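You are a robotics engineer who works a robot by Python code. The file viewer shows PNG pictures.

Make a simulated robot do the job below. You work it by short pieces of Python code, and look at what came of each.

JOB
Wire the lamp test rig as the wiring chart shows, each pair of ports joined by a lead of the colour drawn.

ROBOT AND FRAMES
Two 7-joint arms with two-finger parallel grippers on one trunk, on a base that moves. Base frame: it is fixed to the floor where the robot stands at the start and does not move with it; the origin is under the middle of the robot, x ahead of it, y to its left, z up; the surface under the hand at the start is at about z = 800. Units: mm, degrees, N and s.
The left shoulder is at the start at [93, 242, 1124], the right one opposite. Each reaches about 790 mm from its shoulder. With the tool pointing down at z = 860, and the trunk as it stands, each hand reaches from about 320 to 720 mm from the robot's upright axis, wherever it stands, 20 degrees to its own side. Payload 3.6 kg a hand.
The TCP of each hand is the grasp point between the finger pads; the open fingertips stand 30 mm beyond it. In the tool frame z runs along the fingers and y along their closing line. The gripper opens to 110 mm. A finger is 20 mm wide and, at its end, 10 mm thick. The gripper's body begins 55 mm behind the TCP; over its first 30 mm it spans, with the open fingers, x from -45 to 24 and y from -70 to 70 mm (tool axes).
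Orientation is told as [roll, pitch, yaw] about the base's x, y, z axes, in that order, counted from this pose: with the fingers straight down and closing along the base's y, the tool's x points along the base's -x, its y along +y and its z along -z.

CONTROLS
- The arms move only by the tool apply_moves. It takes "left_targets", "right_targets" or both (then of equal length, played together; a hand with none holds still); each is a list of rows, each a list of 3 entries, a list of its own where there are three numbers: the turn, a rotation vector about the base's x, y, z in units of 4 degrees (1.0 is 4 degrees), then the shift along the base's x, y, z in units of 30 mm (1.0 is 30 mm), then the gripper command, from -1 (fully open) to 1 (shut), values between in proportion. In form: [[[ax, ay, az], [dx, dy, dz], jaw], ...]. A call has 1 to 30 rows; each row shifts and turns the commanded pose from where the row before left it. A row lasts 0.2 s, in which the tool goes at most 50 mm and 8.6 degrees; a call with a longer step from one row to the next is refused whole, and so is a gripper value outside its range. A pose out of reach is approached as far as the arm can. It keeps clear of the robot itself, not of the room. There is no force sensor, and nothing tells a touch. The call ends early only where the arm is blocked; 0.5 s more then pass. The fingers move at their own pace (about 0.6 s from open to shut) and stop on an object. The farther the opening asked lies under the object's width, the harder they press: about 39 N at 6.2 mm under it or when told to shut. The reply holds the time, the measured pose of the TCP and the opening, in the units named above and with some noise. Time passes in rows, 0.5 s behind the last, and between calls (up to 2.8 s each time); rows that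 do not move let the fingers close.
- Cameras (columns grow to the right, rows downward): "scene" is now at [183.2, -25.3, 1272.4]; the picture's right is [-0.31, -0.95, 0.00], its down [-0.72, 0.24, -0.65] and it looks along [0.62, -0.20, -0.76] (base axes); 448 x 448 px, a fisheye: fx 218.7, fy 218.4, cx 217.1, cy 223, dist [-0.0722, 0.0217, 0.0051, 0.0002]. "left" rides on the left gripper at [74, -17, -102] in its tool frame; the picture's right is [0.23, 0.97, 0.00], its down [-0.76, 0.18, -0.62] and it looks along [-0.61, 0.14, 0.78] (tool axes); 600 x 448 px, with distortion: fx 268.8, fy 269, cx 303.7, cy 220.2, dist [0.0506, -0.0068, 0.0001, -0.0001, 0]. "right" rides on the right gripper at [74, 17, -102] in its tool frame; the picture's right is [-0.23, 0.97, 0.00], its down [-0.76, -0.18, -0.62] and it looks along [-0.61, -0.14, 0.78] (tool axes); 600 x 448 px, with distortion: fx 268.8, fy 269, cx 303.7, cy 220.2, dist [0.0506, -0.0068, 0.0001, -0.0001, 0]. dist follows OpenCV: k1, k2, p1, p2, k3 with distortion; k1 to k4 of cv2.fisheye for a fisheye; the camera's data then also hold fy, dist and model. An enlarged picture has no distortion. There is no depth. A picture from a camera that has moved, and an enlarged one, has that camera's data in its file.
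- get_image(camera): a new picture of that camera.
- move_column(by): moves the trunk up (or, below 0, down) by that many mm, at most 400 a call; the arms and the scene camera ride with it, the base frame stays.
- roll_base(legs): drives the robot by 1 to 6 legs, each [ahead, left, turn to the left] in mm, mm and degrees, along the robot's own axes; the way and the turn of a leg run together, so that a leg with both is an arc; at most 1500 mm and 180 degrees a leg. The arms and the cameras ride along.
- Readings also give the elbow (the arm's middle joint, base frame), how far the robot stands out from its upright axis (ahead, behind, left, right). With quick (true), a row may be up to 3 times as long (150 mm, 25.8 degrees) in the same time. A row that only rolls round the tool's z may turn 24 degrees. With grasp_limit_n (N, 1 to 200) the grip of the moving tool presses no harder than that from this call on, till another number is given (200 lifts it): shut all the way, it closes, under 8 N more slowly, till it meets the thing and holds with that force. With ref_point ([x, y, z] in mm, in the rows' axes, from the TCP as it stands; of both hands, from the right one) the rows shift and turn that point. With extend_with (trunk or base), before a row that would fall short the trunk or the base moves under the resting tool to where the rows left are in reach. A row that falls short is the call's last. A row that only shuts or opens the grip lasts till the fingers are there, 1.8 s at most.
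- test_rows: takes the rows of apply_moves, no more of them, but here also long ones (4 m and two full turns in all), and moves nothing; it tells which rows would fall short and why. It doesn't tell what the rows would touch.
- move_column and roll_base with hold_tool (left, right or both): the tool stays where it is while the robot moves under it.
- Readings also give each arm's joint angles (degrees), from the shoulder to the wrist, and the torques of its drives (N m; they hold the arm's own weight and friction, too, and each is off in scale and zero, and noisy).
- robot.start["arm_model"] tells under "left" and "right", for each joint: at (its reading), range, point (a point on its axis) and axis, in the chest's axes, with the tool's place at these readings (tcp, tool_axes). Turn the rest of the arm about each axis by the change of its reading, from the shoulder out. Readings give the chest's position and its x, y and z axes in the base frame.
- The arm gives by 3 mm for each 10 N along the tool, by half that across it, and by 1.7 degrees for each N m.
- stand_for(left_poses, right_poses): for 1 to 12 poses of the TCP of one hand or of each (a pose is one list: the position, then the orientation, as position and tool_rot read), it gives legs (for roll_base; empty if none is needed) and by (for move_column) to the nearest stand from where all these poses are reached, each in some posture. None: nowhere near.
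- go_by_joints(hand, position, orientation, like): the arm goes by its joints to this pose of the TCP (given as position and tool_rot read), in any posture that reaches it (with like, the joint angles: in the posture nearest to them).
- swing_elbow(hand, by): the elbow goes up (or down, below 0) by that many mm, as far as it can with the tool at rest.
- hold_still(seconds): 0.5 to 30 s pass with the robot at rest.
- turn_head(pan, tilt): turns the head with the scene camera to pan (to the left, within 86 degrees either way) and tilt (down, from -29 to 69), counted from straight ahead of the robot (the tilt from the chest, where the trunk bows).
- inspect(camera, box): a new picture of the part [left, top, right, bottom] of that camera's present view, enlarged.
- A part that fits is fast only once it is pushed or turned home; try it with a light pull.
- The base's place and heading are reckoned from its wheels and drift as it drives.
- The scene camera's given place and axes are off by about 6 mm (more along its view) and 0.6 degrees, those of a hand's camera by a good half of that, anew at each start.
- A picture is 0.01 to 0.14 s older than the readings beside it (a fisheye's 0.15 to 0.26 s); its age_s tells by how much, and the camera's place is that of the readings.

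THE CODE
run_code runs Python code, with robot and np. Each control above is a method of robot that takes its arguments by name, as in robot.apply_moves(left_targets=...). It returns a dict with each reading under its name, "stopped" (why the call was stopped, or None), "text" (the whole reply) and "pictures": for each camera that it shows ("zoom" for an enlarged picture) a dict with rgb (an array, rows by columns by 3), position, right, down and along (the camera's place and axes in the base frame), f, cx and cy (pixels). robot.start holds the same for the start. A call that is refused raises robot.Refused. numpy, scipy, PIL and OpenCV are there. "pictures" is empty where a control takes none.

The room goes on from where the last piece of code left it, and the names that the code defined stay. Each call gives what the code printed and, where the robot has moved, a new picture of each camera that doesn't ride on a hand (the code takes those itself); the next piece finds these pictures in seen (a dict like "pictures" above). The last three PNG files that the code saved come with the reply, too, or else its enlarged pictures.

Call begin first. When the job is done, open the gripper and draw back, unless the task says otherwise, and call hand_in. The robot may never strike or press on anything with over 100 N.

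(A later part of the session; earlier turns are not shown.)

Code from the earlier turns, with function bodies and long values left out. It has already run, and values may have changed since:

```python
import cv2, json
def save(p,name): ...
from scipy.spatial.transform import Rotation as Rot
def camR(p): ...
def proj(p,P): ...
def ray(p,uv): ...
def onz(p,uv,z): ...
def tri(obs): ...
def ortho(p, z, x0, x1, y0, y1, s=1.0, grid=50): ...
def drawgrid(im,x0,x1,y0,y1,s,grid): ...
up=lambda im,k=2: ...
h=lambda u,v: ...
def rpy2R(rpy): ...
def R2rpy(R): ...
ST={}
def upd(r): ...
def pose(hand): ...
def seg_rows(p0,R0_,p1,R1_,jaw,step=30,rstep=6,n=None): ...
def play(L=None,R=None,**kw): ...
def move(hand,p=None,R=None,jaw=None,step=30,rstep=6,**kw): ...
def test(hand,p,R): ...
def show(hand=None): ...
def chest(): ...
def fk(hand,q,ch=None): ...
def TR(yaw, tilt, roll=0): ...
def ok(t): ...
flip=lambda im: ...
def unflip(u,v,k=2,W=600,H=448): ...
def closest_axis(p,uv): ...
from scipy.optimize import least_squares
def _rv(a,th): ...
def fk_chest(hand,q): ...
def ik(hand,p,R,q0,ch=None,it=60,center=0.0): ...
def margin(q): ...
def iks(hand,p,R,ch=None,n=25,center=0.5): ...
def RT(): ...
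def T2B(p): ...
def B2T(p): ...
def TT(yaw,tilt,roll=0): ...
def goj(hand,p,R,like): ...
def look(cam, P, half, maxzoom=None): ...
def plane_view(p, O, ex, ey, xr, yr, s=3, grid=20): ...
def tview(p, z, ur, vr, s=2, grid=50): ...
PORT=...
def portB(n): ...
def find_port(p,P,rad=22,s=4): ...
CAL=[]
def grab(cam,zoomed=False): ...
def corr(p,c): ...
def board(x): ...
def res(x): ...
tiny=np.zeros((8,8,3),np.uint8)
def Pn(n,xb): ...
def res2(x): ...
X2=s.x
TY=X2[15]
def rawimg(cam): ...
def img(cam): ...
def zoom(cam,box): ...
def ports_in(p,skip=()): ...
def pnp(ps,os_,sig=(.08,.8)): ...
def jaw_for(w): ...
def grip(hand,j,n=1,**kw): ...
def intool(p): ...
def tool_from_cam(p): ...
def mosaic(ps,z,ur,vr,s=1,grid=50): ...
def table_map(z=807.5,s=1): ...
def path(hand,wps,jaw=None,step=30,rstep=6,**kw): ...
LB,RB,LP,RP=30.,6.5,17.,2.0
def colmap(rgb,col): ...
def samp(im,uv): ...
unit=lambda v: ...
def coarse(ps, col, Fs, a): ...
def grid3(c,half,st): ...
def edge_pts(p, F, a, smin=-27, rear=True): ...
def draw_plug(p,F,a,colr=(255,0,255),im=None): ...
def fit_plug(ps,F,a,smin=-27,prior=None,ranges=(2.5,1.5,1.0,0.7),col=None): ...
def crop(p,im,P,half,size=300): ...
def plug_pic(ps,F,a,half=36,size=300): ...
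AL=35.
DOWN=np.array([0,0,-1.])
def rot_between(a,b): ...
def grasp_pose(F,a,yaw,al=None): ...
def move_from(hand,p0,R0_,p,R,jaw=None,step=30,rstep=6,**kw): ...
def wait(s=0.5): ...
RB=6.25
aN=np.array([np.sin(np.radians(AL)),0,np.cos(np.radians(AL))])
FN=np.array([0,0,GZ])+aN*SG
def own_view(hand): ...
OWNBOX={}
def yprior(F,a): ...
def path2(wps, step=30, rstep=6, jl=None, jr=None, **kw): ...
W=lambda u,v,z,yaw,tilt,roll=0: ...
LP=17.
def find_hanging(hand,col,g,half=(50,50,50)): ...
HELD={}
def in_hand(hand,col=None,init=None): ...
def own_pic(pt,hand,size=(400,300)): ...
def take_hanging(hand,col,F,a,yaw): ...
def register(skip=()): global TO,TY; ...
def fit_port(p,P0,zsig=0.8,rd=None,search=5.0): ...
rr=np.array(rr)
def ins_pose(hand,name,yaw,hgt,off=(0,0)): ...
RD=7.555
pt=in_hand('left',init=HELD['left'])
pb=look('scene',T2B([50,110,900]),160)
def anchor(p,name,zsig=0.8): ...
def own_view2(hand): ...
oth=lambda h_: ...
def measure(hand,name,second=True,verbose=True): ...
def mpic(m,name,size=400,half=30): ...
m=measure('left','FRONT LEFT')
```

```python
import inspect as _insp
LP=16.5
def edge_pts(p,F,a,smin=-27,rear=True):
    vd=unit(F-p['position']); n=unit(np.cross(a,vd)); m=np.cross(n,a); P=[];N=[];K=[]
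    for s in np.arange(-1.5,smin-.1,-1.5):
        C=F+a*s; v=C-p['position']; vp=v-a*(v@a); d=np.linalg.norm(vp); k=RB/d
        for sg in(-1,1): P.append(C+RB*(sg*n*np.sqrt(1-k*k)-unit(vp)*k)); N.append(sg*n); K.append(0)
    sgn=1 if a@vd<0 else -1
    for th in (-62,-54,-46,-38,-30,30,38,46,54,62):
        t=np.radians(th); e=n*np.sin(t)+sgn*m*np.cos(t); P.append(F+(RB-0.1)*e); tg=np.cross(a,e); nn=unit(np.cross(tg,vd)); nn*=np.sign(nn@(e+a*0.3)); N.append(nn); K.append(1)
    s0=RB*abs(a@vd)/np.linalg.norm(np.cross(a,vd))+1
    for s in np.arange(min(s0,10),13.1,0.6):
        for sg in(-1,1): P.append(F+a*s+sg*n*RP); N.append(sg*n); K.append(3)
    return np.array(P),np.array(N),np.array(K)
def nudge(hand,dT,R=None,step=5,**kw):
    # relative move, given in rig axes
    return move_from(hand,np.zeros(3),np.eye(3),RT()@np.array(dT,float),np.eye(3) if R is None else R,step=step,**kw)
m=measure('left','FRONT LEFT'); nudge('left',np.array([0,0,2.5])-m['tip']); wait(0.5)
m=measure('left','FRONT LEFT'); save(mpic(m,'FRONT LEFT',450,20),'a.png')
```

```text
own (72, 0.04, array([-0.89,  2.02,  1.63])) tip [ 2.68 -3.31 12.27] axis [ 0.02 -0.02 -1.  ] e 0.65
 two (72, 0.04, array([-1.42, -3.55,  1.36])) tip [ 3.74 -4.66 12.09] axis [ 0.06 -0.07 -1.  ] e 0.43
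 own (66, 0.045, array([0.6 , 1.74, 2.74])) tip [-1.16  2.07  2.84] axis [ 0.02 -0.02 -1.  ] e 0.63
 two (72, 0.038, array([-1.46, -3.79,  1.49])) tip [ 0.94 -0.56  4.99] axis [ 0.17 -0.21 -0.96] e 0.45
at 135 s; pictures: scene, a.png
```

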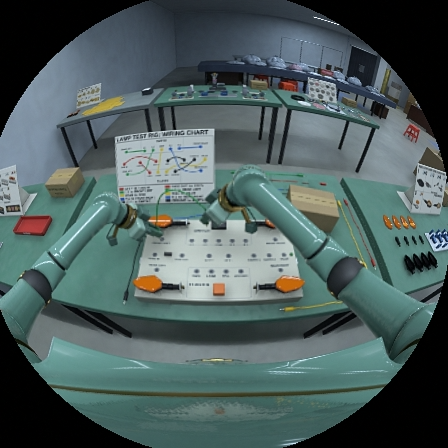

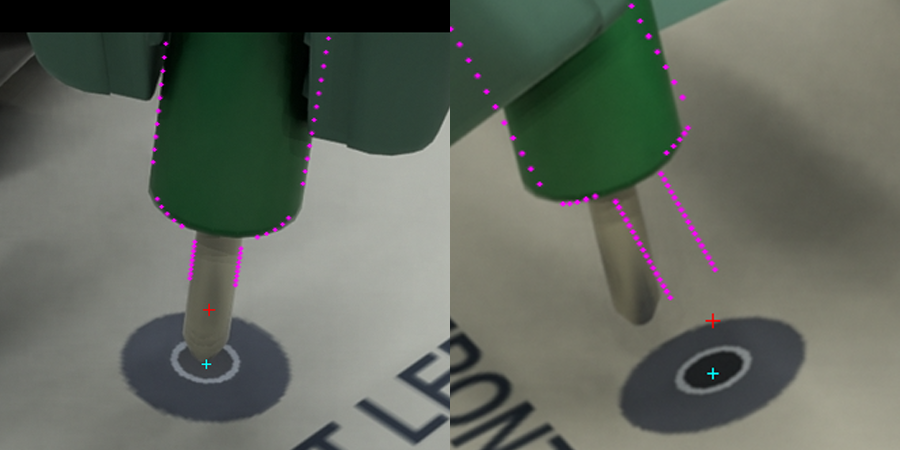

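```python
def hidden(c,P,tool):
    # are points P hidden from camera c by the fingers of tool=(t0,Rt)?
    if tool is None: return np.zeros(len(P),bool)
    t0,Rt=tool; c=Rt.T@(c-t0); Q=(P-t0)@Rt; D=c-Q; out=np.zeros(len(P),bool)
    for lo,hi in (([-11,5.2,-60],[11,16.5,31]),([-11,-16.5,-60],[11,-5.2,31])):
        lo=np.array(lo)+[0,.4,0];hi=np.array(hi)+[0,.4,0]
        t1=(lo-Q)/D;t2=(hi-Q)/D; tn=np.minimum(t1,t2).max(1); tf=np.maximum(t1,t2).min(1); out|=(tf>np.maximum(tn,0))&(tn<1)
    return out
def edge_pts(p,F,a,smin=-27,tool=None):
    vd=unit(F-p['position']); n=unit(np.cross(a,vd)); m=np.cross(n,a); P=[];N=[];K=[]
    for s in np.arange(-1.5,smin-.1,-1.0):
        C=F+a*s; v=C-p['position']; vp=v-a*(v@a); d=np.linalg.norm(vp); k=RB/d
        for sg in(-1,1): P.append(C+RB*(sg*n*np.sqrt(1-k*k)-unit(vp)*k)); N.append(sg*n); K.append(0)
    sgn=1 if a@vd<0 else -1
    for th in (-54,-46,-38,-30,30,38,46,54):
        t=np.radians(th); e=n*np.sin(t)+sgn*m*np.cos(t); P.append(F+RB*e); tg=np.cross(a,e); nn=unit(np.cross(tg,vd)); nn*=np.sign(nn@(e+a*0.3)); N.append(nn); K.append(1)
    s0=RB*abs(a@vd)/np.linalg.norm(np.cross(a,vd))+1
    for s in np.arange(min(s0,10),13.1,1.0):
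        for sg in(-1,1): P.append(F+a*s+sg*n*RP); N.append(sg*n); K.append(2)
    P,N,K=np.array(P),np.array(N),np.array(K); v=~hidden(p['position'],P+N*0.7,tool)
    return P[v],N[v],K[v]
def fit_plug(ps,F,a,smin=-27,prior=None,ranges=(2.5,1.5,1.0,0.7),tool=None,sr=0.1):
    F=np.array(F,float); a=unit(a)
    ims=[cv2.GaussianBlur(p['rgb'],(0,0),0.7).astype(np.float32) for p in ps]
    smins=smin if isinstance(smin,(list,tuple)) else [smin]*len(ps)
    for rg in ranges:
        obs=[]
        for p,im,sm in zip(ps,ims,smins):
            P,N,K=edge_pts(p,F,a,sm,tool); mmpx=np.linalg.norm(F-p['position'])/p['f']; dl=max(0.2,mmpx*1.0)
            if len(P)<3: continue
            uv=proj(p,P); nu=unit(proj(p,P+N*0.1)-uv); ts=np.arange(-rg,rg+1e-6,0.04)
            A=samp(im,uv[:,None]+nu[:,None]*((ts-dl)/mmpx)[None,:,None]); Bq=samp(im,uv[:,None]+nu[:,None]*((ts+dl)/mmpx)[None,:,None])
            g=np.linalg.norm(A-Bq,axis=2)/(np.linalg.norm(A+Bq,axis=2)/2/1.73+25)
            gw=g*np.exp(-0.5*(ts/rg)**2); j=gw.argmax(1); tt=[]
            for gi,ji in zip(g,j):
                w=np.clip(gi-0.6*gi[ji],0,None)*(np.abs(ts-ts[ji])<2*dl); tt.append((w*ts).sum()/max(w.sum(),1e-9))
            tt=np.array(tt); st=g[np.arange(len(j)),j]; H,W_=im.shape[:2]
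            w=np.clip((st-0.04)/0.25,0,1)*(j>0)*(j<len(ts)-1)*(uv[:,0]>3)*(uv[:,0]<W_-3)*(uv[:,1]>3)*(uv[:,1]<H-3)*np.where(K==2,0.6,1)/max(0.12,mmpx*0.5)
            obs.append((p,uv+nu*(tt/mmpx)[:,None],nu,w,mmpx,K,F.copy(),P))
        e1=unit(np.cross(a,[0.3,0.8,0.1])); e2=np.cross(a,e1); nv=len(obs)
        def f(x):
            R=Rot.from_rotvec(e1*x[3]/30+e2*x[4]/30).as_matrix(); out=[x[:5]*0.05,x[5:5+nv]/sr,x[5+nv:]/0.4]
            if prior is not None: out.append(prior(F+x[:3],R@a))
            for i,(p,uv,nu,w,mmpx,K,F0,P) in enumerate(obs):
                r=(((proj(p,(P-F0)@R.T+F0+x[:3])-uv)*nu).sum(1)*mmpx+np.where(K==2,x[5+nv+i],x[5+i]))*w
                out.append(np.sign(r)*1.5*np.sqrt(np.log1p((r/1.5)**2)))
            return np.nan_to_num(np.concatenate(out))
        s=least_squares(f,np.zeros(5+2*nv)); x=s.x
        F=F+x[:3]; a=Rot.from_rotvec(e1*x[3]/30+e2*x[4]/30).as_matrix()@a
    ww=np.concatenate([o[3] for o in obs]); rr=s.fun[-len(ww):]
    return F,a,float(np.mean(np.abs(rr[ww>0.5])))
def rimscore(p,col,Fs,a,tool=None,smin=-9):
    m=colmap(p['rgb'],col); F0=Fs.mean(0); P,N,K=edge_pts(p,F0,a,smin,tool); s_=K<2; P,N,K=P[s_]-F0,N[s_],K[s_]
    if len(P)==0: return np.zeros(len(Fs))
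    wt=np.where(K==1,2.,1.); wt/=wt.sum(); sc=0
    for d in (0.5,1.2): sc=sc+0.5*(samp(m,proj(p,Fs[:,None]+P-N*d))-samp(m,proj(p,Fs[:,None]+P+N*d)))@wt
    return sc
IDT=(np.zeros(3),np.eye(3))
def tprior(t0,Rt,a0,sa=2.0,F0=None):
    def pr(F,a):
        Ft=Rt.T@(F-t0); at=Rt.T@a
        o=[(Ft[1]-0.35)/0.4,at[1]/0.01,np.degrees(np.arctan2(at[0],at[2])-np.arctan2(a0[0],a0[2]))/sa]
        if F0 is not None: o+=list((Ft-F0)/2.0)
        return np.array(o)
    return pr
def own_fit(pt,col):
    Fs=grid3(FN+[0,0.35,0],(7,0,7),0.4); sc=rimscore(pt,col,Fs,aN,IDT)-0.01*np.linalg.norm(Fs-FN,axis=1); F=Fs[sc.argmax()]
    Ft,at,e=fit_plug([pt],F,aN,smin=-12,prior=tprior(*IDT,aN,2.0,FN),ranges=(1.2,0.8,0.6),tool=IDT,sr=0.02)
    return Ft,at,e,sc.max()
ang=lambda at: np.degrees(np.arctan2(at[0],at[2]))
def in_hand(hand,col):
    pt=intool(own_view(hand)); Ft,at,e,sc=own_fit(pt,col)
    print('in hand',hand,Ft,'ang %.1f'%ang(at),'e %.2f sc %.2f'%(e,sc)); HELD[hand]=(Ft,at); return pt
def measure(hand,name,col,second=True,verbose=True):
    po=own_view2(hand); pa=anchor(po,name)
    if pa is None: return None
    Ft,at,e,sc=own_fit(intool(po),col)
    t0,Rt=tool_from_cam(pa); F,a=t0+Rt@Ft,Rt@at; tip=(F+a*LP-portB(name))@RT(); tip1=tip
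    if verbose: print(' own',pa['info'],'tip',tip,'ang %.1f e %.2f sc %.2f'%(ang(at),e,sc))
    ps=[pa]; s2=0
    if second:
        p2=anchor(look(oth(hand) if second is True else second,portB(name)+[0,0,tip[2]/2+12],45),name)
        if p2 is not None:
            d=unit(F-pa['position']); Fs=F+np.arange(-6,6.01,0.2)[:,None]*d; s=rimscore(p2,col,Fs,a,(t0,Rt),-14); s2=s.max(); F1=Fs[s.argmax()]
            ps.append(p2)
            if s2>0.3:
                F,a,e=fit_plug(ps,F1,a,smin=[-12,-20],ranges=(1.2,0.8,0.6),tool=(t0,Rt),prior=tprior(t0,Rt,aN,3.0)); tip=(F+a*LP-portB(name))@RT()
            if verbose: print(' two',p2['info'],'tip',tip,'Ft',Rt.T@(F-t0),'ang %.1f'%ang(Rt.T@a),'axis',a@RT(),'e %.2f sc %.2f'%(e,s2))
    return dict(F=F,a=a,tip=tip,tip1=tip1,ps=ps,t0=t0,Rt=Rt,e=e,s2=s2,sc=sc)
def draw_plug(p,F,a,colr=(255,0,255),im=None,tool=None):
    im=p['rgb'].copy() if im is None else im; P,N,K=edge_pts(p,F,a,-30 if tool is None else -20,tool)
    for uv in proj(p,P):
        if np.all(np.isfinite(uv)): cv2.circle(im,tuple(np.round(uv*8).astype(int)),7,colr,-1,cv2.LINE_AA,3)
    uv=proj(p,F+a*LP)
    if np.all(np.isfinite(uv)): cv2.drawMarker(im,tuple(np.round(uv).astype(int)),(255,0,0),cv2.MARKER_CROSS,9,1)
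    return im
def mpic(m,name,size=400,half=30):
    o=[]
    for p in m['ps']:
        im=draw_plug(p,m['F'],m['a'],tool=(m['t0'],m['Rt'])); cv2.drawMarker(im,tuple(np.round(proj(p,portB(name))).astype(int)),(0,255,255),cv2.MARKER_CROSS,7,1)
        o.append(crop(p,im,portB(name)+[0,0,m['tip'][2]/2+10],half,size))
    return np.hstack(o)
m=measure('left','FRONT LEFT','green'); A=mpic(m,'FRONT LEFT',350,22)
nudge('left',[0,0,7]); wait(0.5)
for i in range(2): m=measure('left','FRONT LEFT','green')
save(np.vstack([A,mpic(m,'FRONT LEFT',350,22)]),'a.png')
```

```text
own (66, 0.045, array([0.59, 1.74, 2.74])) tip [-2.84  4.25  4.15] ang 34.4 e 0.21 sc 0.91
 two (72, 0.038, array([-1.45, -3.76,  1.47])) tip [-3.11  4.57  4.39] Ft [13.11 -0.13 37.55] ang 34.9 axis [-0.01  0.02 -1.  ] e 0.22 sc 1.00
 own (72, 0.041, array([-0.49,  1.24,  0.99])) tip [-3.07  4.73 11.73] ang 34.4 e 0.14 sc 0.93
 two (72, 0.034, array([-1.56, -3.73,  1.49])) tip [-3.18  4.85 11.79] Ft [13.02 -0.11 37.79] ang 34.9 axis [-0.01  0.03 -1.  ] e 0.13 sc 1.00
 own (72, 0.039, array([-0.48,  1.23,  0.98])) tip [-3.08  4.74 11.74] ang 34.4 e 0.14 sc 0.93
 two (72, 0.035, array([-1.56, -3.72,  1.48])) tip [-3.18  4.85 11.79] Ft [13.02 -0.11 37.8 ] ang 34.9 axis [-0.01  0.03 -1.  ] e 0.13 sc 1.00
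at 137 s; pictures: scene, a.png
```

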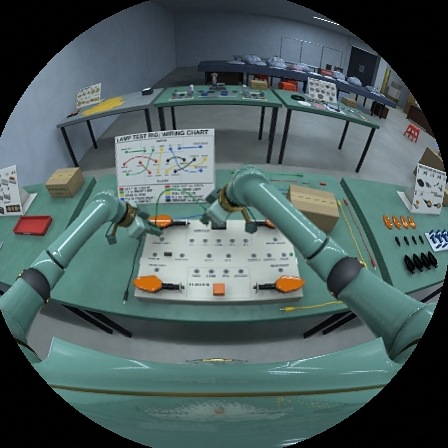

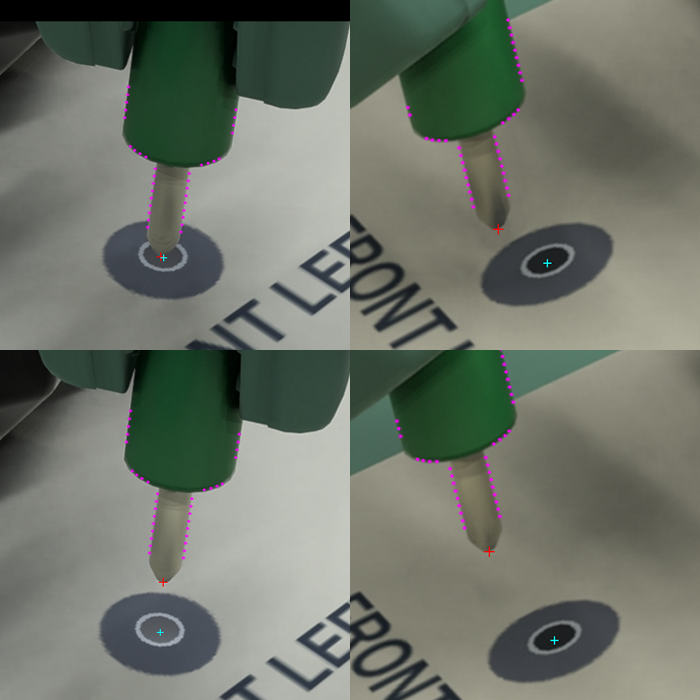

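```python
def align(hand,m,name,hgt,rot=True,step=5):
    Rc=rot_between(m['a'],DOWN) if rot else np.eye(3); tipB=m['F']+m['a']*LP
    newt=portB(name)+[0,0,hgt]+Rc@(m['t0']-tipB)
    return move_from(hand,m['t0'],np.eye(3),newt,Rc,step=step)
align('left',m,'FRONT LEFT',6); wait(0.5)
m=measure('left','FRONT LEFT','green')
if np.hypot(*m['tip'][:2])<0.8:
    align('left',m,'FRONT LEFT',1.5,False); nudge('left',[0,0,-5.5],step=2); wait(0.5)
    m=measure('left','FRONT LEFT','green'); show('left'); print(ST['left_joint torques'])
save(mpic(m,'FRONT LEFT',400,22),'a.png')
```

```text
own (68, 0.035, array([-0.8 ,  3.3 ,  2.05])) tip [-0.26  0.43  5.14] ang 34.4 e 0.14 sc 0.91
 two (72, 0.035, array([-1.45, -3.58,  1.37])) tip [-0.5   0.68  5.37] Ft [13.06 -0.1  37.55] ang 35.0 axis [ 0. -0. -1.] e 0.24 sc 0.99
at 138 s; pictures: scene, a.png
```

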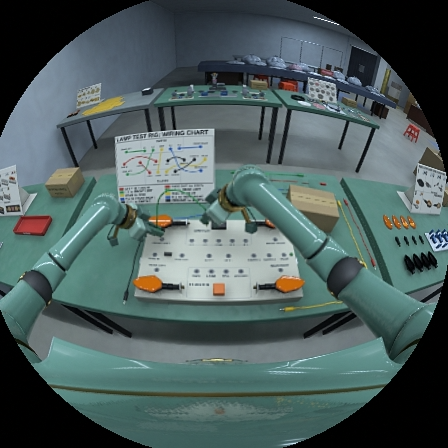

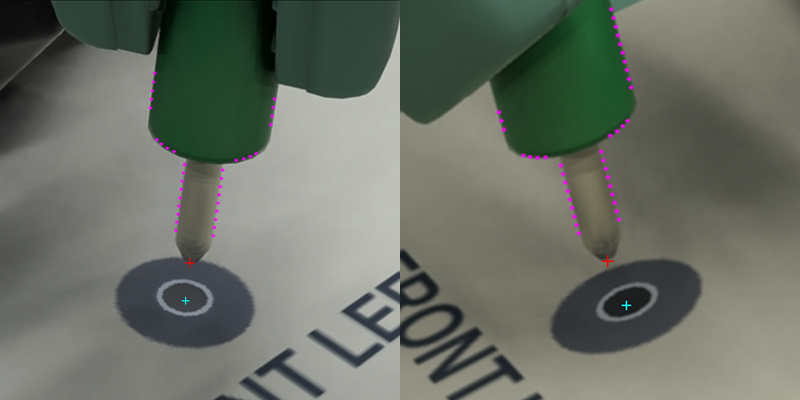

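```python
align('left',m,'FRONT LEFT',4,False); wait(0.5)
m=measure('left','FRONT LEFT','green'); print(ST['left_joint torques'])
if np.hypot(*m['tip'][:2])<0.8:
    nudge('left',np.array([0,0,-4])-m['tip'],step=2); wait(0.5)
    m=measure('left','FRONT LEFT','green'); show('left'); print(ST['left_joint torques'])
save(mpic(m,'FRONT LEFT',400,22),'a.png')
```

```text
own (69, 0.036, array([-0.96,  2.02,  1.  ])) tip [ 0.2  -0.38  4.6 ] ang 34.5 e 0.14 sc 0.91
 two (70, 0.035, array([-1.51, -3.73,  1.53])) tip [-0.06 -0.08  4.81] Ft [13.12 -0.11 37.53] ang 35.1 axis [ 0. -0. -1.] e 0.19 sc 0.99
[19.23, 2.88, 5.95, 5.47, 0.17, 0.68, 0.02]
 own (59, 0.04, array([-0.87,  1.63,  0.86])) tip [ 0.48 -0.5  -4.88] ang 34.5 e 0.35 sc 0.87
 two (65, 0.034, array([-1.46, -3.78,  1.58])) tip [ 0.06  0.01 -4.48] Ft [13.25 -0.15 37.26] ang 34.8 axis [ 0.01 -0.   -1.  ] e 0.38 sc 1.00
left [731.5, 98.8, 895.6] [0.5, -35.3, -76.3] w 11.4 q [39.3, 35.7, -43.4, 82.4, 87.6, -71.0, -17.9] el [481.1, 389.3, 1070.6]
[17.41, 1.99, 4.46, 5.87, 0.44, 0.47, 0.06]
at 141 s; pictures: scene, a.png
```

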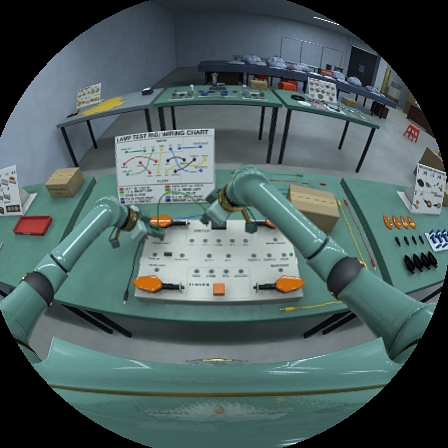

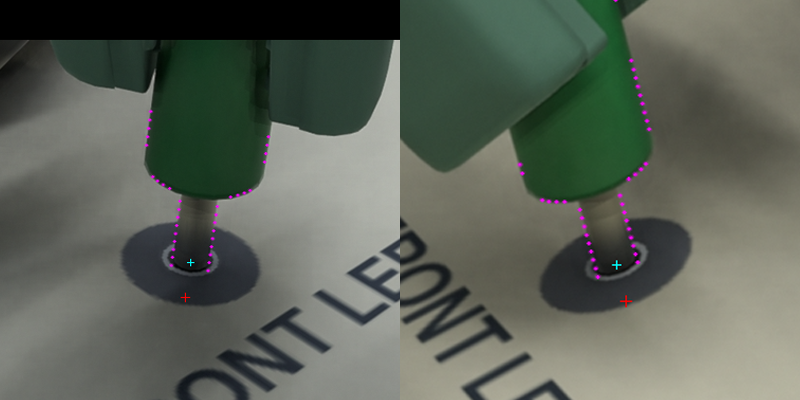

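```python
def force(hand,tau0):
    p,R,pts,axs=fk(hand,ST[hand+'_joint angles']); J=np.cross(axs,p+R@FN-pts)/1000
    w=np.array([.5,.5,.7,.7,1.5,1.5,1.5]); Fv=np.linalg.lstsq(J*w[:,None],-(np.array(ST[hand+'_joint torques'])-tau0)*w,rcond=None)[0]; return Fv@RT()
tau0=np.array(ST['left_joint torques'])
for d in (4,4,3,2):
    nudge('left',[0,0,-d],step=2); print(d,ST['left_position'],ST['left_tool_rot'],force('left',tau0),fk('left',ST['left_joint angles'])[0])
po=own_view2('left'); p2=look('right',portB('FRONT LEFT')+[0,0,10],35)
save(np.hstack([crop(p,p['rgb'],portB('FRONT LEFT')+[0,0,8],22,400) for p in (po,p2)]),'a.png'); print(own_fit(intool(po),'green'))
```

```text
4 [731.7, 99.9, 891.9] [0.5, -35.3, -76.3] [-0.78  0.98  2.51] [731.29  99.4  892.84]
4 [731.9, 98.3, 888.7] [0.4, -35.3, -76.3] [-2.69  1.74  6.62] [731.37  98.78 888.96]
3 [731.1, 98.9, 888.1] [0.5, -35.4, -76.3] [-0.4   1.14  7.25] [731.91  98.42 889.2 ]
2 [732.1, 98.6, 887.1] [0.4, -35.3, -76.1] [-0.83  1.43 10.84] [731.97  99.12 887.84]
(array([12.97, -0.05, 37.97]), array([0.56, 0.01, 0.83]), 0.6015066904758973, np.float64(0.8553726679633943))
at 143 s; pictures: scene, a.png
```

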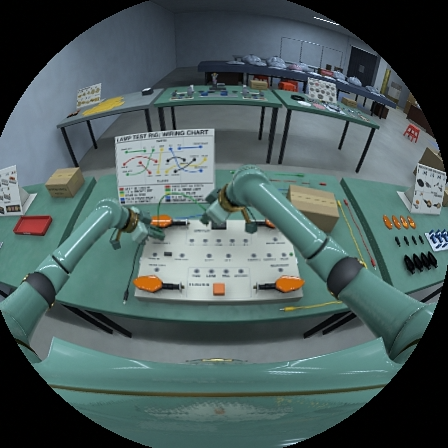

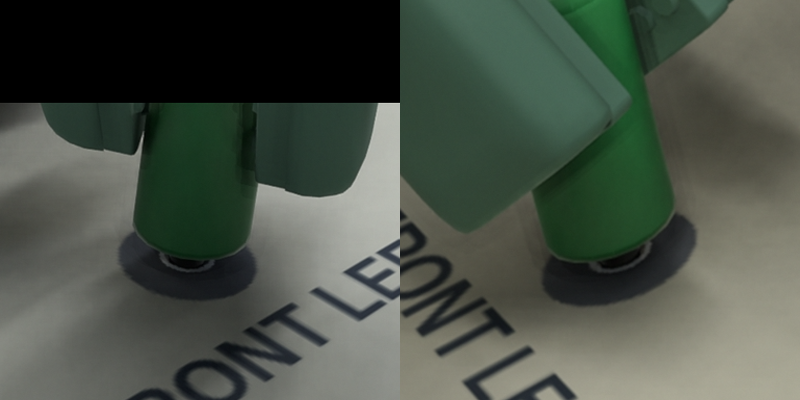

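```python
ims=[]
for d in (2,2,2,2):
    nudge('left',[0,0,-d],step=2); Fv=force('left',tau0); print(d,ST['left_position'],ST['left_tool_rot'],Fv,fk('left',ST['left_joint angles'])[0])
    p2=look('right',portB('FRONT LEFT')+[0,0,10],35); ims.append(crop(p2,p2['rgb'],portB('FRONT LEFT')+[0,0,8],18,280))
    if Fv[2]>26: break
save(np.hstack(ims),'a.png'); po=own_view2('left'); print(own_fit(intool(po),'green'))
```

```text
2 [732.1, 98.9, 883.3] [0.4, -35.3, -76.1] [-1.67  1.73  9.17] [732.06  98.16 884.38]
2 [732.1, 99.0, 883.2] [0.3, -35.4, -76.1] [-1.4   0.5  12.38] [731.41  98.7  883.26]
2 [732.1, 99.1, 883.2] [0.1, -35.6, -76.1] [-1.51  1.14 16.7 ] [731.59  99.81 884.65]
2 [732.1, 99.1, 883.2] [0.1, -35.6, -76.0] [-3.1   3.04 20.27] [731.54  98.94 884.8 ]
(array([13.47,  0.01, 39.29]), array([ 0.59, -0.  ,  0.81]), 0.6415009213624991, np.float64(0.8710091141586707))
at 145 s; pictures: scene, a.png
```

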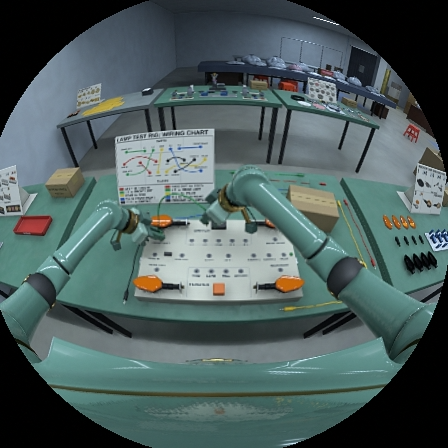

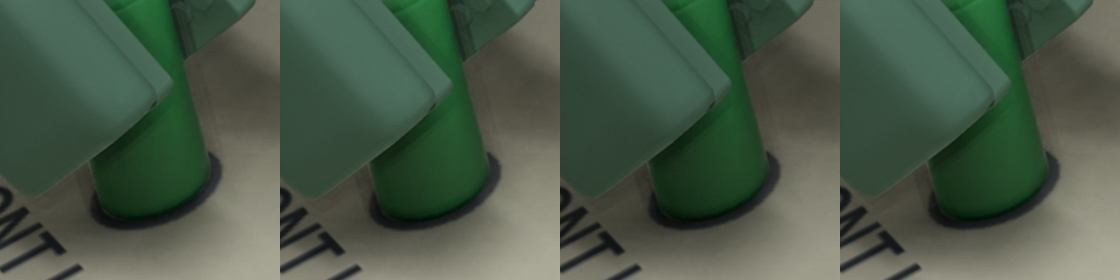

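```python
ims=[]
for d in (8,3,-9,6):
    nudge('left',[0,0,d],step=3); Fv=force('left',tau0); print(d,ST['left_position'],Fv)
    p2=look('right',portB('FRONT LEFT')+[0,0,10],35); ims.append(crop(p2,p2['rgb'],portB('FRONT LEFT')+[0,0,8],18,220))
grip('left',jaw_for(24),2); t,R=pose('left')
move_from('left',t,R,t-R[:,2]*45,R,step=12)
p2=look('right',portB('FRONT LEFT')+[0,0,10],35); ims.append(crop(p2,p2['rgb'],portB('FRONT LEFT')+[0,0,8],18,220))
save(np.hstack(ims),'a.png')
move('left',*W(20,270,1010,-60,35),step=25)
pb=look('scene',T2B([50,110,900]),160); save(pb['rgb'],'b.png')
```

```text
8 [732.4, 98.8, 883.2] [-1.68 -0.89  2.54]
3 [732.4, 98.5, 883.3] [-1.12 -1.33 -8.55]
-9 [732.4, 99.0, 883.2] [-6.19  1.06 14.63]
6 [732.3, 98.8, 883.3] [-0.44 -1.4  -1.63]
at 152 s; pictures: scene, a.png, b.png
```

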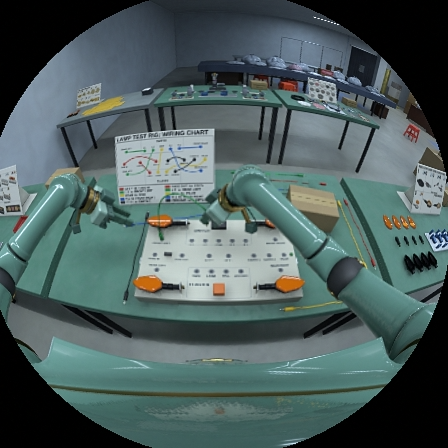

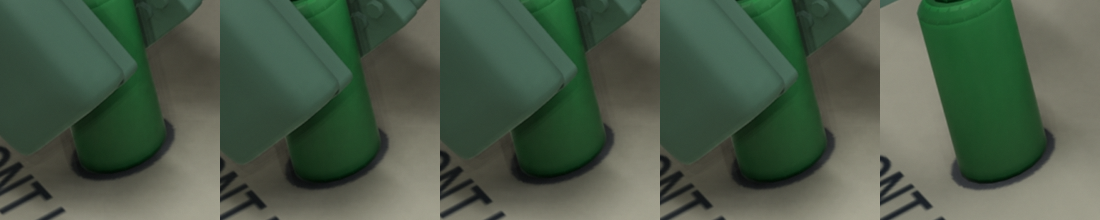

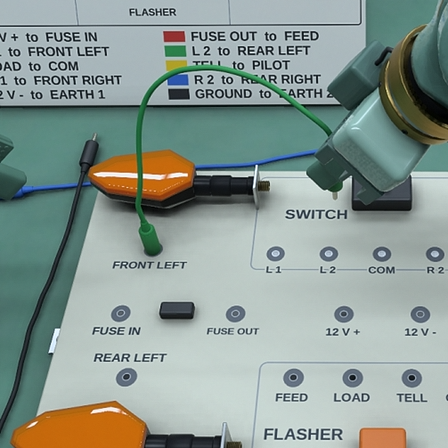

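```python
DONE={'FRONT LEFT':'green'}
def hover(hand,name,yaw,hs=(70,14),step=20):
    r=path(hand,[ins_pose(hand,name,yaw,h_) for h_ in hs],step=step); wait(0.5); return r
def centre(hand,name,col,second=True):
    m=measure(hand,name,col,second)
    for i in range(4):
        if m is None or m['sc']<0.5 or np.hypot(*m['tip'][:2])>8 or np.linalg.norm(m['tip']-m['tip1'])>2.5: print('unsure'); return False,m
        if i>0 and np.hypot(*m['tip'][:2])<0.45 and m['tip'][2]<7: return True,m
        align(hand,m,name,6 if i==0 else 4.5,rot=(i==0)); wait(0.5); m=measure(hand,name,col,second,verbose=False)
        if m: print('  tip',m['tip'],'own',m['tip1'],'e %.2f s2 %.2f'%(m['e'],m['s2']))
    return (m is not None and np.hypot(*m['tip'][:2])<0.7),m
def push(hand,name,col,m,second=True):
    p0=pose(hand)[0]; z0=np.mean([p0[2],tool_from_cam(rawc(hand))[0][2]]); h0=m['tip'][2]
    nudge(hand,np.array([0,0,-4])-m['tip'],step=2.5); wait(0.5)
    m2=measure(hand,name,col,second,verbose=False); z1=np.mean([pose(hand)[0][2],tool_from_cam(rawc(hand))[0][2]])
    print('  entered',None if m2 is None else m2['tip'],'by readings %.1f'%(h0+z1-z0))
    if m2 is not None and (m2['tip'][2]>-2.3 or np.hypot(*m2['tip'][:2])>1.6): nudge(hand,[0,0,9]); print('did not enter'); return False,m2
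    tau0=np.array(ST[hand+'_joint torques']); cz=-4
    for d in (8,5,3,2,2):
        nudge(hand,[0,0,-d],step=2.5); cz-=d; Fv=force(hand,tau0); z2=np.mean([pose(hand)[0][2],tool_from_cam(rawc(hand))[0][2]])
        print('   cmd %d  z %.1f  F'%(cz,h0+z2-z0),Fv.round(0),end=';')
        if Fv[2]>28: break
    print(); nudge(hand,[0,0,-17.5-cz],step=3)
    return (h0+z2-z0)<-14.5,m2
def rawc(cam): return img(cam)
def seat_pic(hand,name,second=True,size=260):
    ps=[look(hand,portB(name)+[0,0,8],30)]+([look(oth(hand) if second is True else second,portB(name)+[0,0,8],35)] if second else [])
    return np.hstack([crop(p,p['rgb'],portB(name)+[0,0,9],20,size) for p in ps])
def release(hand,back=45):
    grip(hand,jaw_for(24),2); t,R=pose(hand); move_from(hand,t,R,t-R[:,2]*back,R,step=12)
def obs_pose(hand,name,yaw=None,dist=145,hgt=130):
    yaw=yaw if yaw is not None else (-55 if hand=='left' else 55); d=np.array([np.cos(np.radians(yaw)),np.sin(np.radians(yaw)),0])
    return portB(name)+RT()@(-d*dist+[0,0,hgt]),TT(yaw,35)
move('left',*obs_pose('left','L1',-55),jaw=-1,step=25)
hover('right','L1',60); good,m=centre('right','L1','green'); A=mpic(m,'L1',260,22)
if good:
    good,m2=push('right','L1','green',m); print(good); A=np.hstack([A,seat_pic('right','L1')])
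save(A,'a.png')
```

```text
own (72, 0.045, array([0.44, 0.49, 0.93])) tip [-0.93 -1.79 13.97] ang 34.1 e 0.14 sc 0.98
 two (72, 0.05, array([0.2 , 0.57, 0.58])) tip [ 0.08 -0.46 12.65] Ft [14.88  0.54 40.36] ang 34.9 axis [-0. -0. -1.] e 0.19 sc 0.99
  tip [ 0.21 -0.33  5.31] own [-0.71 -1.56  6.53] e 0.21 s2 0.98
  entered [ 0.07 -0.07 -4.  ] by readings -3.6
   cmd -12  z -9.7  F [-1. -0.  4.];   cmd -17  z -11.4  F [ 0. -0.  8.];   cmd -20  z -15.6  F [-2. -3.  9.];   cmd -22  z -16.1  F [-1. -2. 12.];   cmd -24  z -16.1  F [-2. -4. 17.];
True
at 162 s; pictures: scene, a.png
```

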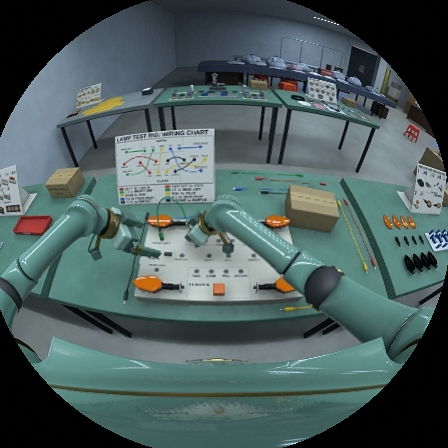

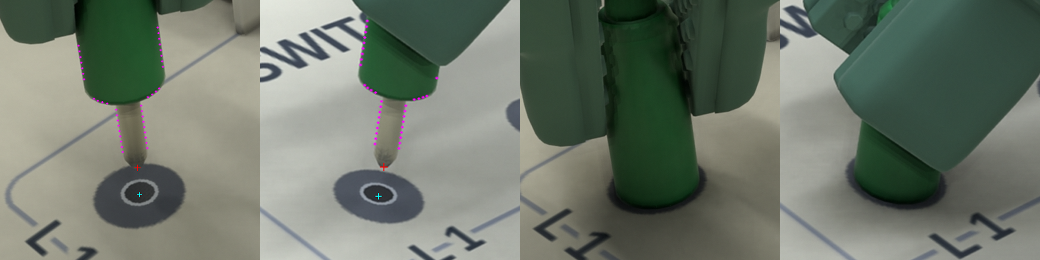

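```python
release('right'); DONE['L1']='green'
path2([(W(-60,260,1040,-60,35),W(-20,-30,1030,60,35)),(W(-80,330,1080,-70,35),W(-60,-200,1080,70,35))],step=25,jr=jaw_for(60)); wait(0.5)
pb=look('scene',T2B([40,60,880]),240); pa=look('right',T2B([60,140,900]),170)
save(np.hstack([cv2.resize(pb['rgb'],(448,448)),flip(cv2.resize(pa['rgb'],(600,448)))]),'a.png')
```

```text
at 168 s; pictures: scene, a.png
```

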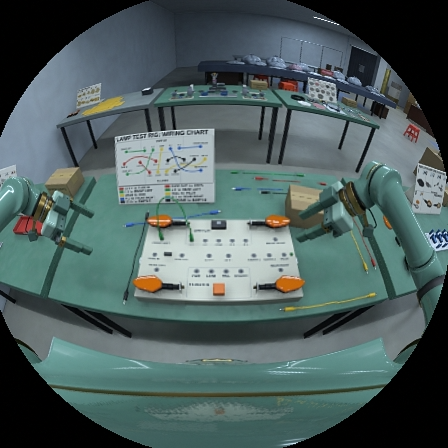

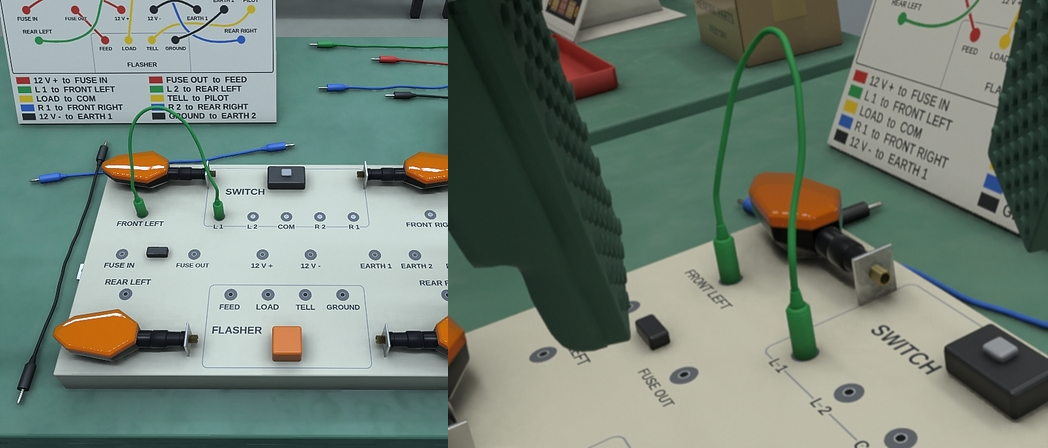

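```python
LEADS=[('L1','FRONT LEFT','green'),('12V+','FUSE IN','red'),('FUSE OUT','FEED','red'),('L2','REAR LEFT','green'),('LOAD','COM','yellow'),('TELL','PILOT','yellow'),('R1','FRONT RIGHT','blue'),('R2','REAR RIGHT','blue'),('12V-','EARTH1','black'),('GROUND','EARTH2','black')]
def arch(a,b,L=288):
    A=np.r_[PORT[a],39.];Bq=np.r_[PORT[b],39.]; t=np.linspace(0,1,40)[:,None]
    for hh in range(20,300,2):
        C=(1-t)**3*A+3*(1-t)**2*t*(A+[0,0,hh])+3*(1-t)*t**2*(Bq+[0,0,hh])+t**3*Bq
        if np.linalg.norm(np.diff(C,axis=0),axis=1).sum()>L: break
    return np.vstack([A-[0,0,20],C,Bq-[0,0,20]])
ARCH=[arch(a,b) for a,b,c in LEADS]
def hand_boxes(hand):
    sy=-20 if hand=='left' else 20
    return [([0,0,-12],[10,27,42]),([0,0,-80],[24,63,25]),([-34,0,-75],[11,35,20]),([0,0,-165],[36,36,62]),([86,sy,-116],[18,20,18]),([55,sy/2,-127],[22,8,10])]
def hand_dist(hand,name,yaw,P,hgt=0):
    R=TR(yaw,AL); t=np.r_[PORT[name],hgt]-R@FN; Q=(P-t)@R; d=np.full(len(P),1e9)
    for c,hs in hand_boxes(hand):
        q=np.abs(Q-c)-hs; d=np.minimum(d,np.linalg.norm(np.maximum(q,0),axis=1)+np.minimum(q.max(1),0))
    return d
YAWS=list(range(-110,111,10)); COST={}
for i,(a,b,c) in enumerate(LEADS):
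    for n in (a,b):
        for y in YAWS:
            hd='left' if y<0 else 'right'
            COST[n,y]=np.array([0 if j==i else max((np.clip(18-hand_dist(hd,n,y,ARCH[j],hg),0,None)).max() for hg in (0,30))**2/100 for j in range(10)])
def lead_cost(i,S):
    a,b,c=LEADS[i]; tot=0; ys=[]
    for n in (a,b):
        cs=[COST[n,y][S].sum()+(max(0,abs(y)-70)/30)**2*0.5+abs(abs(y)-45)*0.003 for y in YAWS]; k=int(np.argmin(cs)); tot+=cs[k]; ys.append((n,YAWS[k],round(cs[k],1)))
    return tot,ys
from functools import lru_cache
@lru_cache(None)
def best(mask):
    if mask==1023: return 0,()
    S=[j for j in range(10) if mask>>j&1]; o=[]
    for i in range(10):
        if not mask>>i&1:
            c,ys=lead_cost(i,S); c2,rest=best(mask|1<<i); o.append((c+c2,((i,tuple(ys)),)+rest))
    return min(o)
print(best(1)[0])
for i,ys in best(1)[1]: print(LEADS[i],ys)
for i in range(1,10): print('first',LEADS[i],round(lead_cost(i,[0])[0]+best(1|1<<i)[0],1))
save(tiny,'a.png')
```

```text
3.441296101971363
('FUSE OUT', 'FEED', 'red') (('FUSE OUT', -50, np.float64(0.0)), ('FEED', -50, np.float64(0.0)))
('L2', 'REAR LEFT', 'green') (('L2', 50, np.float64(0.0)), ('REAR LEFT', -50, np.float64(0.0)))
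('12V+', 'FUSE IN', 'red') (('12V+', 50, np.float64(0.0)), ('FUSE IN', -50, np.float64(0.0)))
('LOAD', 'COM', 'yellow') (('LOAD', 50, np.float64(0.0)), ('COM', 50, np.float64(0.0)))
('12V-', 'EARTH1', 'black') (('12V-', 40, np.float64(0.0)), ('EARTH1', -50, np.float64(0.0)))
('GROUND', 'EARTH2', 'black') (('GROUND', 40, np.float64(0.0)), ('EARTH2', 40, np.float64(0.0)))
('R2', 'REAR RIGHT', 'blue') (('R2', 110, np.float64(1.8)), ('REAR RIGHT', -40, np.float64(0.0)))
('R1', 'FRONT RIGHT', 'blue') (('R1', 110, np.float64(1.2)), ('FRONT RIGHT', 60, np.float64(0.0)))
('TELL', 'PILOT', 'yellow') (('TELL', 0, np.float64(0.2)), ('PILOT', 50, np.float64(0.0)))
first ('12V+', 'FUSE IN', 'red') 4.3
first ('FUSE OUT', 'FEED', 'red') 3.4
first ('L2', 'REAR LEFT', 'green') 3.7
first ('LOAD', 'COM', 'yellow') 13.7
first ('TELL', 'PILOT', 'yellow') 17.8
first ('R1', 'FRONT RIGHT', 'blue') 10.1
first ('R2', 'REAR RIGHT', 'blue') 14.4
first ('12V-', 'EARTH1', 'black') 7.2
first ('GROUND', 'EARTH2', 'black') 9.5
at 168 s; pictures: a.png
```

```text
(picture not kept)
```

```python
COST={}
for i,(a,b,c) in enumerate(LEADS):
    for n in (a,b):
        for y in YAWS:
            for hd in ('left','right'):
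                COST[hd,n,y]=np.array([0 if j==i else max((np.clip(18-hand_dist(hd,n,y,ARCH[j],hg),0,None)).max() for hg in (0,30))**2/100 for j in range(10)])
def end_cost(hd,n,S):
    sg=-1 if hd=='left' else 1
    return min((COST[hd,n,y][S].sum()+(max(0,sg*y-70)/30)**2*0.7+(max(0,10-sg*y)/20)**2*0.5+abs(sg*y-50)*0.004,y) for y in YAWS if -20<=sg*y<=100)
def lead_cost(i,S):
    a,b,c=LEADS[i]; o=[]
    for l,r_ in ((a,b),(b,a)):
        if PORT[l][1]-PORT[r_][1]<-30: continue
        cl,yl=end_cost('left',l,S); cr,yr=end_cost('right',r_,S); o.append((cl+cr,((l,yl,round(float(cl),1)),(r_,yr,round(float(cr),1)))))
    return min(o)
best.cache_clear(); print(best(1)[0])
for i,ys in best(1)[1]: print(LEADS[i][2],ys)
for i in range(1,10): print('first',LEADS[i],round(lead_cost(i,[0])[0]+best(1|1<<i)[0],1))
def chest_for(ub,vb,head,z):
    fw=np.interp(z,[1128,1278.6,1477],[72.5,27.3,1.3]); bow=np.interp(z,[1128,1278.6,1477],[11.86,4.45,.48])
    Rz=Rot.from_euler('z',TY+head,degrees=True).as_matrix(); return T2B([ub,vb,z])+Rz[:,0]*fw, Rz@Rot.from_euler('y',bow,degrees=True).as_matrix()
print('base now',B2T([*ST['robot x, y, heading'][:2],0]))
FAR={'green':(481,-75),'red':(437,-186),'blue':(358,-86),'black':(338,-199)}
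for hd,head,vb in (('right',60,-150),('right',75,-150),('left',-70,-150)):
  for z in (1200,1278):
    ch=chest_for(-385,vb,head,z); o=[]
    for c,(u,v) in FAR.items():
        for yaw,tilt in ((90,0),(55,35),(-55,35),(-90,0)):
            R=TT(yaw,tilt); p=T2B([u,v,807])-R[:,2]*26
            q,e=ik(hd,p,R,[60,60,-60,50,90,-80,0],ch,center=0.3)
            if e<3e-3: o.append((c,yaw,int(q[3]),int(margin(q))))
    print(hd,head,z,o)
save(tiny,'a.png')
```

```text
14.92457678641274
red (('FUSE OUT', -50, 0.0), ('FEED', 50, 0.0))
green (('REAR LEFT', -50, 0.0), ('L2', 50, 0.0))
red (('FUSE IN', -50, 0.0), ('12V+', 50, 0.0))
yellow (('LOAD', 0, 0.4), ('COM', 50, 0.0))
blue (('R1', -10, 0.2), ('FRONT RIGHT', 50, 0.0))
blue (('R2', 20, 3.3), ('REAR RIGHT', 50, 0.0))
black (('12V-', 20, 4.5), ('EARTH1', -20, 2.2))
black (('GROUND', -20, 0.1), ('EARTH2', 80, 3.9))
yellow (('TELL', 0, 0.3), ('PILOT', 50, 0.0))
first ('12V+', 'FUSE IN', 'red') 16.1
first ('FUSE OUT', 'FEED', 'red') 14.9
first ('L2', 'REAR LEFT', 'green') 18.0
first ('LOAD', 'COM', 'yellow') 30.1
first ('TELL', 'PILOT', 'yellow') 44.3
first ('R1', 'FRONT RIGHT', 'blue') 16.5
first ('R2', 'REAR RIGHT', 'blue') 27.8
first ('12V-', 'EARTH1', 'black') 35.2
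first ('GROUND', 'EARTH2', 'black') 37.9
base now [-477.92    8.73    0.  ]
right 60 1200 [('green', 55, 33, 31), ('red', 55, 57, 55), ('red', -55, 52, 36), ('blue', 90, 62, 59), ('blue', 55, 86, 57), ('blue', -55, 68, 11), ('blue', -90, 62, 10), ('black', 90, 75, 46), ('black', 55, 89, 16), ('black', -55, 87, 9), ('black', -90, 75, 20)]
right 60 1278 [('red', 55, 25, 23), ('blue', 90, 36, 34), ('blue', 55, 68, 66), ('blue', -55, 41, 32), ('blue', -90, 36, 22), ('black', 90, 58, 56), ('black', 55, 73, 42), ('black', -55, 68, 22), ('black', -90, 58, 26)]
right 75 1200 [('green', 55, 39, 37), ('red', 90, 25, 23), ('red', 55, 53, 17), ('red', -55, 61, 34), ('red', -90, 25, 23), ('blue', 90, 70, 34), ('blue', 55, 87, 14), ('blue', -55, 79, 8), ('blue', -90, 70, 25), ('black', 90, 77, 32), ('black', 55, 85, 8), ('black', -55, 92, 8), ('black', -90, 77, 26)]
right 75 1278 [('red', -55, 34, 32), ('blue', 90, 52, 50), ('blue', 55, 72, 58), ('blue', -55, 60, 16), ('blue', -90, 52, 26), ('black', 90, 63, 12), ('black', 55, 72, 56), ('black', -55, 77, 9), ('black', -90, 63, 12)]
left -70 1200 [('green', 55, 38, 36), ('red', 90, 23, 21), ('red', 55, 51, 31), ('red', -90, 23, 21), ('blue', 90, 70, 26), ('blue', 55, 87, 13), ('blue', -55, 80, 13), ('blue', -90, 70, 28), ('black', 90, 76, 16), ('black', 55, 84, 3), ('black', -55, 93, 43), ('black', -90, 76, 43)]
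left -70 1278 [('red', -55, 37, 35), ('blue', 90, 54, 32), ('blue', 55, 70, 17), ('blue', -55, 66, 58), ('blue', -90, 54, 38), ('black', 90, 59, 20), ('black', 55, 65, 14), ('black', -55, 78, 59), ('black', -90, 59, 55)]
at 168 s; pictures: a.png
```

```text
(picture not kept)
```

```python
p,R=W(-200,-420,1050,120,25); t=test('right',p,R); print(t['text'])
if ok(t):
    move('right',p,R,jaw=-1); wait(0.5); pa=img('right')
    ax=np.array([*ST['robot x, y, heading'][:2],0]); d=unit((ax-pa['position'])*[1,1,0]); ex=np.cross(d,[0,0,1])
    print('view heading in T',np.degrees(np.arctan2(*(d@RT())[[1,0]])))
    save(plane_view(pa,ax,ex,DOWN,(-350,350),(-1200,-400),1.0,50),'a.png')
```

```text
every row is in reach
view heading in T 121.1869350663427
at 171 s; pictures: scene, a.png
```

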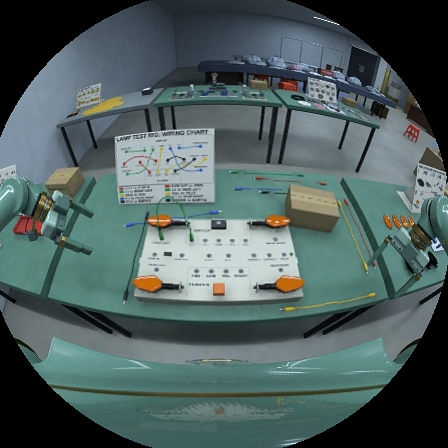

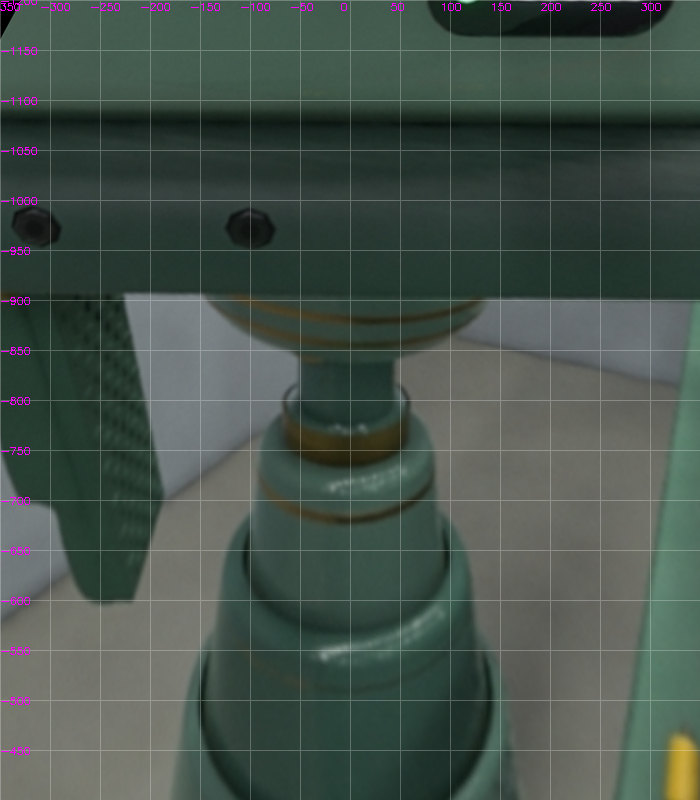

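```python
for head,vb,ub,z in ((-70,-150,-335,1278),(-75,-150,-335,1240),(-60,-200,-335,1240),(-80,-120,-335,1240)):
    ch=chest_for(ub,vb,head,z); o=[]
    for c,(u,v) in FAR.items():
        for yaw,tilt,rl in ((-90,0,0),(-90,0,8),(-65,15,5),(-55,25,0)):
            R=Rot.from_rotvec(RT()@[0,-np.radians(rl),0]).as_matrix()@TT(yaw,tilt); p=T2B([u,v,807])-R[:,2]*26
            q,e=ik('left',p,R,[60,60,-60,50,90,-80,0],ch,center=0.3)
            if e<3e-3: o.append((c[:3],yaw,rl,int(q[3]),int(margin(q))))
    print(head,z,o)
save(tiny,'a.png')
```

```text
-70 1278 [('gre', -90, 8, 19, 17), ('gre', -65, 5, 23, 21), ('gre', -55, 0, 24, 22), ('red', -90, 0, 33, 31), ('red', -90, 8, 51, 49), ('red', -65, 5, 57, 53), ('red', -55, 0, 59, 46), ('blu', -90, 0, 73, 31), ('blu', -90, 8, 81, 52), ('blu', -65, 5, 81, 8), ('blu', -55, 0, 81, 6), ('bla', -90, 0, 76, 56), ('bla', -90, 8, 84, 59), ('bla', -65, 5, 88, 55), ('bla', -55, 0, 89, 54)]
-75 1240 [('gre', -90, 8, 40, 36), ('gre', -65, 5, 39, 37), ('gre', -55, 0, 39, 36), ('red', -90, 0, 50, 40), ('red', -90, 8, 63, 40), ('red', -65, 5, 67, 12), ('blu', -90, 0, 80, 28), ('blu', -90, 8, 88, 42), ('blu', -65, 5, 87, 11), ('blu', -55, 0, 86, 12), ('bla', -90, 0, 85, 46), ('bla', -90, 8, 93, 47), ('bla', -65, 5, 96, 44), ('bla', -55, 0, 97, 33)]
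-60 1240 [('gre', -90, 8, 33, 31), ('gre', -65, 5, 34, 32), ('gre', -55, 0, 34, 32), ('red', -90, 0, 44, 42), ('red', -90, 8, 58, 56), ('red', -65, 5, 63, 54), ('red', -55, 0, 65, 49), ('blu', -90, 0, 77, 42), ('blu', -90, 8, 86, 51), ('blu', -65, 5, 85, 35), ('blu', -55, 0, 85, 13), ('bla', -90, 0, 82, 59), ('bla', -90, 8, 90, 53), ('bla', -65, 5, 93, 50), ('bla', -55, 0, 94, 49)]
-80 1240 [('gre', -90, 8, 40, 31), ('gre', -65, 5, 40, 16), ('gre', -55, 0, 40, 17), ('red', -90, 0, 49, 25), ('red', -90, 8, 63, 32), ('red', -65, 5, 67, 12), ('red', -55, 0, 69, 10), ('blu', -90, 0, 80, 24), ('blu', -90, 8, 88, 37), ('blu', -65, 5, 87, 11), ('blu', -55, 0, 87, 45), ('bla', -90, 0, 85, 41), ('bla', -90, 8, 93, 45), ('bla', -65, 5, 96, 43), ('bla', -55, 0, 97, 25)]
at 171 s; pictures: a.png
```

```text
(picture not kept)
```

```python
def base_T():
    x,y,hd=ST['robot x, y, heading']; b=B2T([x,y,0]); return b[0],b[1],(hd-TY+180)%360-180
def drive(u=None,v=None,head=None):
    ub,vb,hb=base_T(); legs=[]
    if u is not None:
        c,s_=np.cos(np.radians(hb)),np.sin(np.radians(hb)); du,dv=u-ub,v-vb
        legs.append([float(c*du+s_*dv),float(-s_*du+c*dv),0.])
    if head is not None and abs(head-hb)>0.7: legs.append([0.,0.,float(head-hb)])
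    r=upd(robot.roll_base(legs=legs))
    if r['stopped']: print('STOPPED',r['stopped'])
    print('base',np.round(base_T(),1)); return r
def column_to(z):
    r=upd(robot.move_column(by=float(z-ST['chest position'][2])))
    if r['stopped']: print('STOPPED',r['stopped'])
    return r
def BW(ahead,left,z,yaw,tilt):
    # pose relative to the base as it stands
    x,y,hd=ST['robot x, y, heading']; Rz=Rot.from_euler('z',hd,degrees=True).as_matrix()
    return np.array([x,y,0])+Rz@[ahead,left,z],TR(hd+yaw,tilt)
path2([(BW(400,300,1180,-50,35),BW(340,-340,1180,60,35))],jl=jaw_for(40),jr=jaw_for(40))
drive(-420,-170,-68); upd(robot.turn_head(pan=60,tilt=48)); 
pb=img('scene'); print(ST['stands out']); show()
save(cv2.resize(look('scene',T2B([100,-100,830]),450)['rgb'],(448,448)),'a.png')
```

```text
base [-419.7 -171.7  -69. ]
[441.0, 325.0, 619.0, 620.0]
left [508.7, -502.2, 1180.7] [0.0, -34.6, -135.3] w 40.0 q [47.4, 80.8, -25.9, 126.0, 125.3, -87.6, 17.2] el [727.6, -193.0, 1247.4]
right [-133.9, -499.7, 1181.5] [-0.2, -35.2, -24.5] w 40.2 q [-20.0, 77.4, 45.4, 129.3, 139.0, -97.4, 4.2] el [-374.6, -223.0, 1221.8]
at 180 s; pictures: scene, a.png
```

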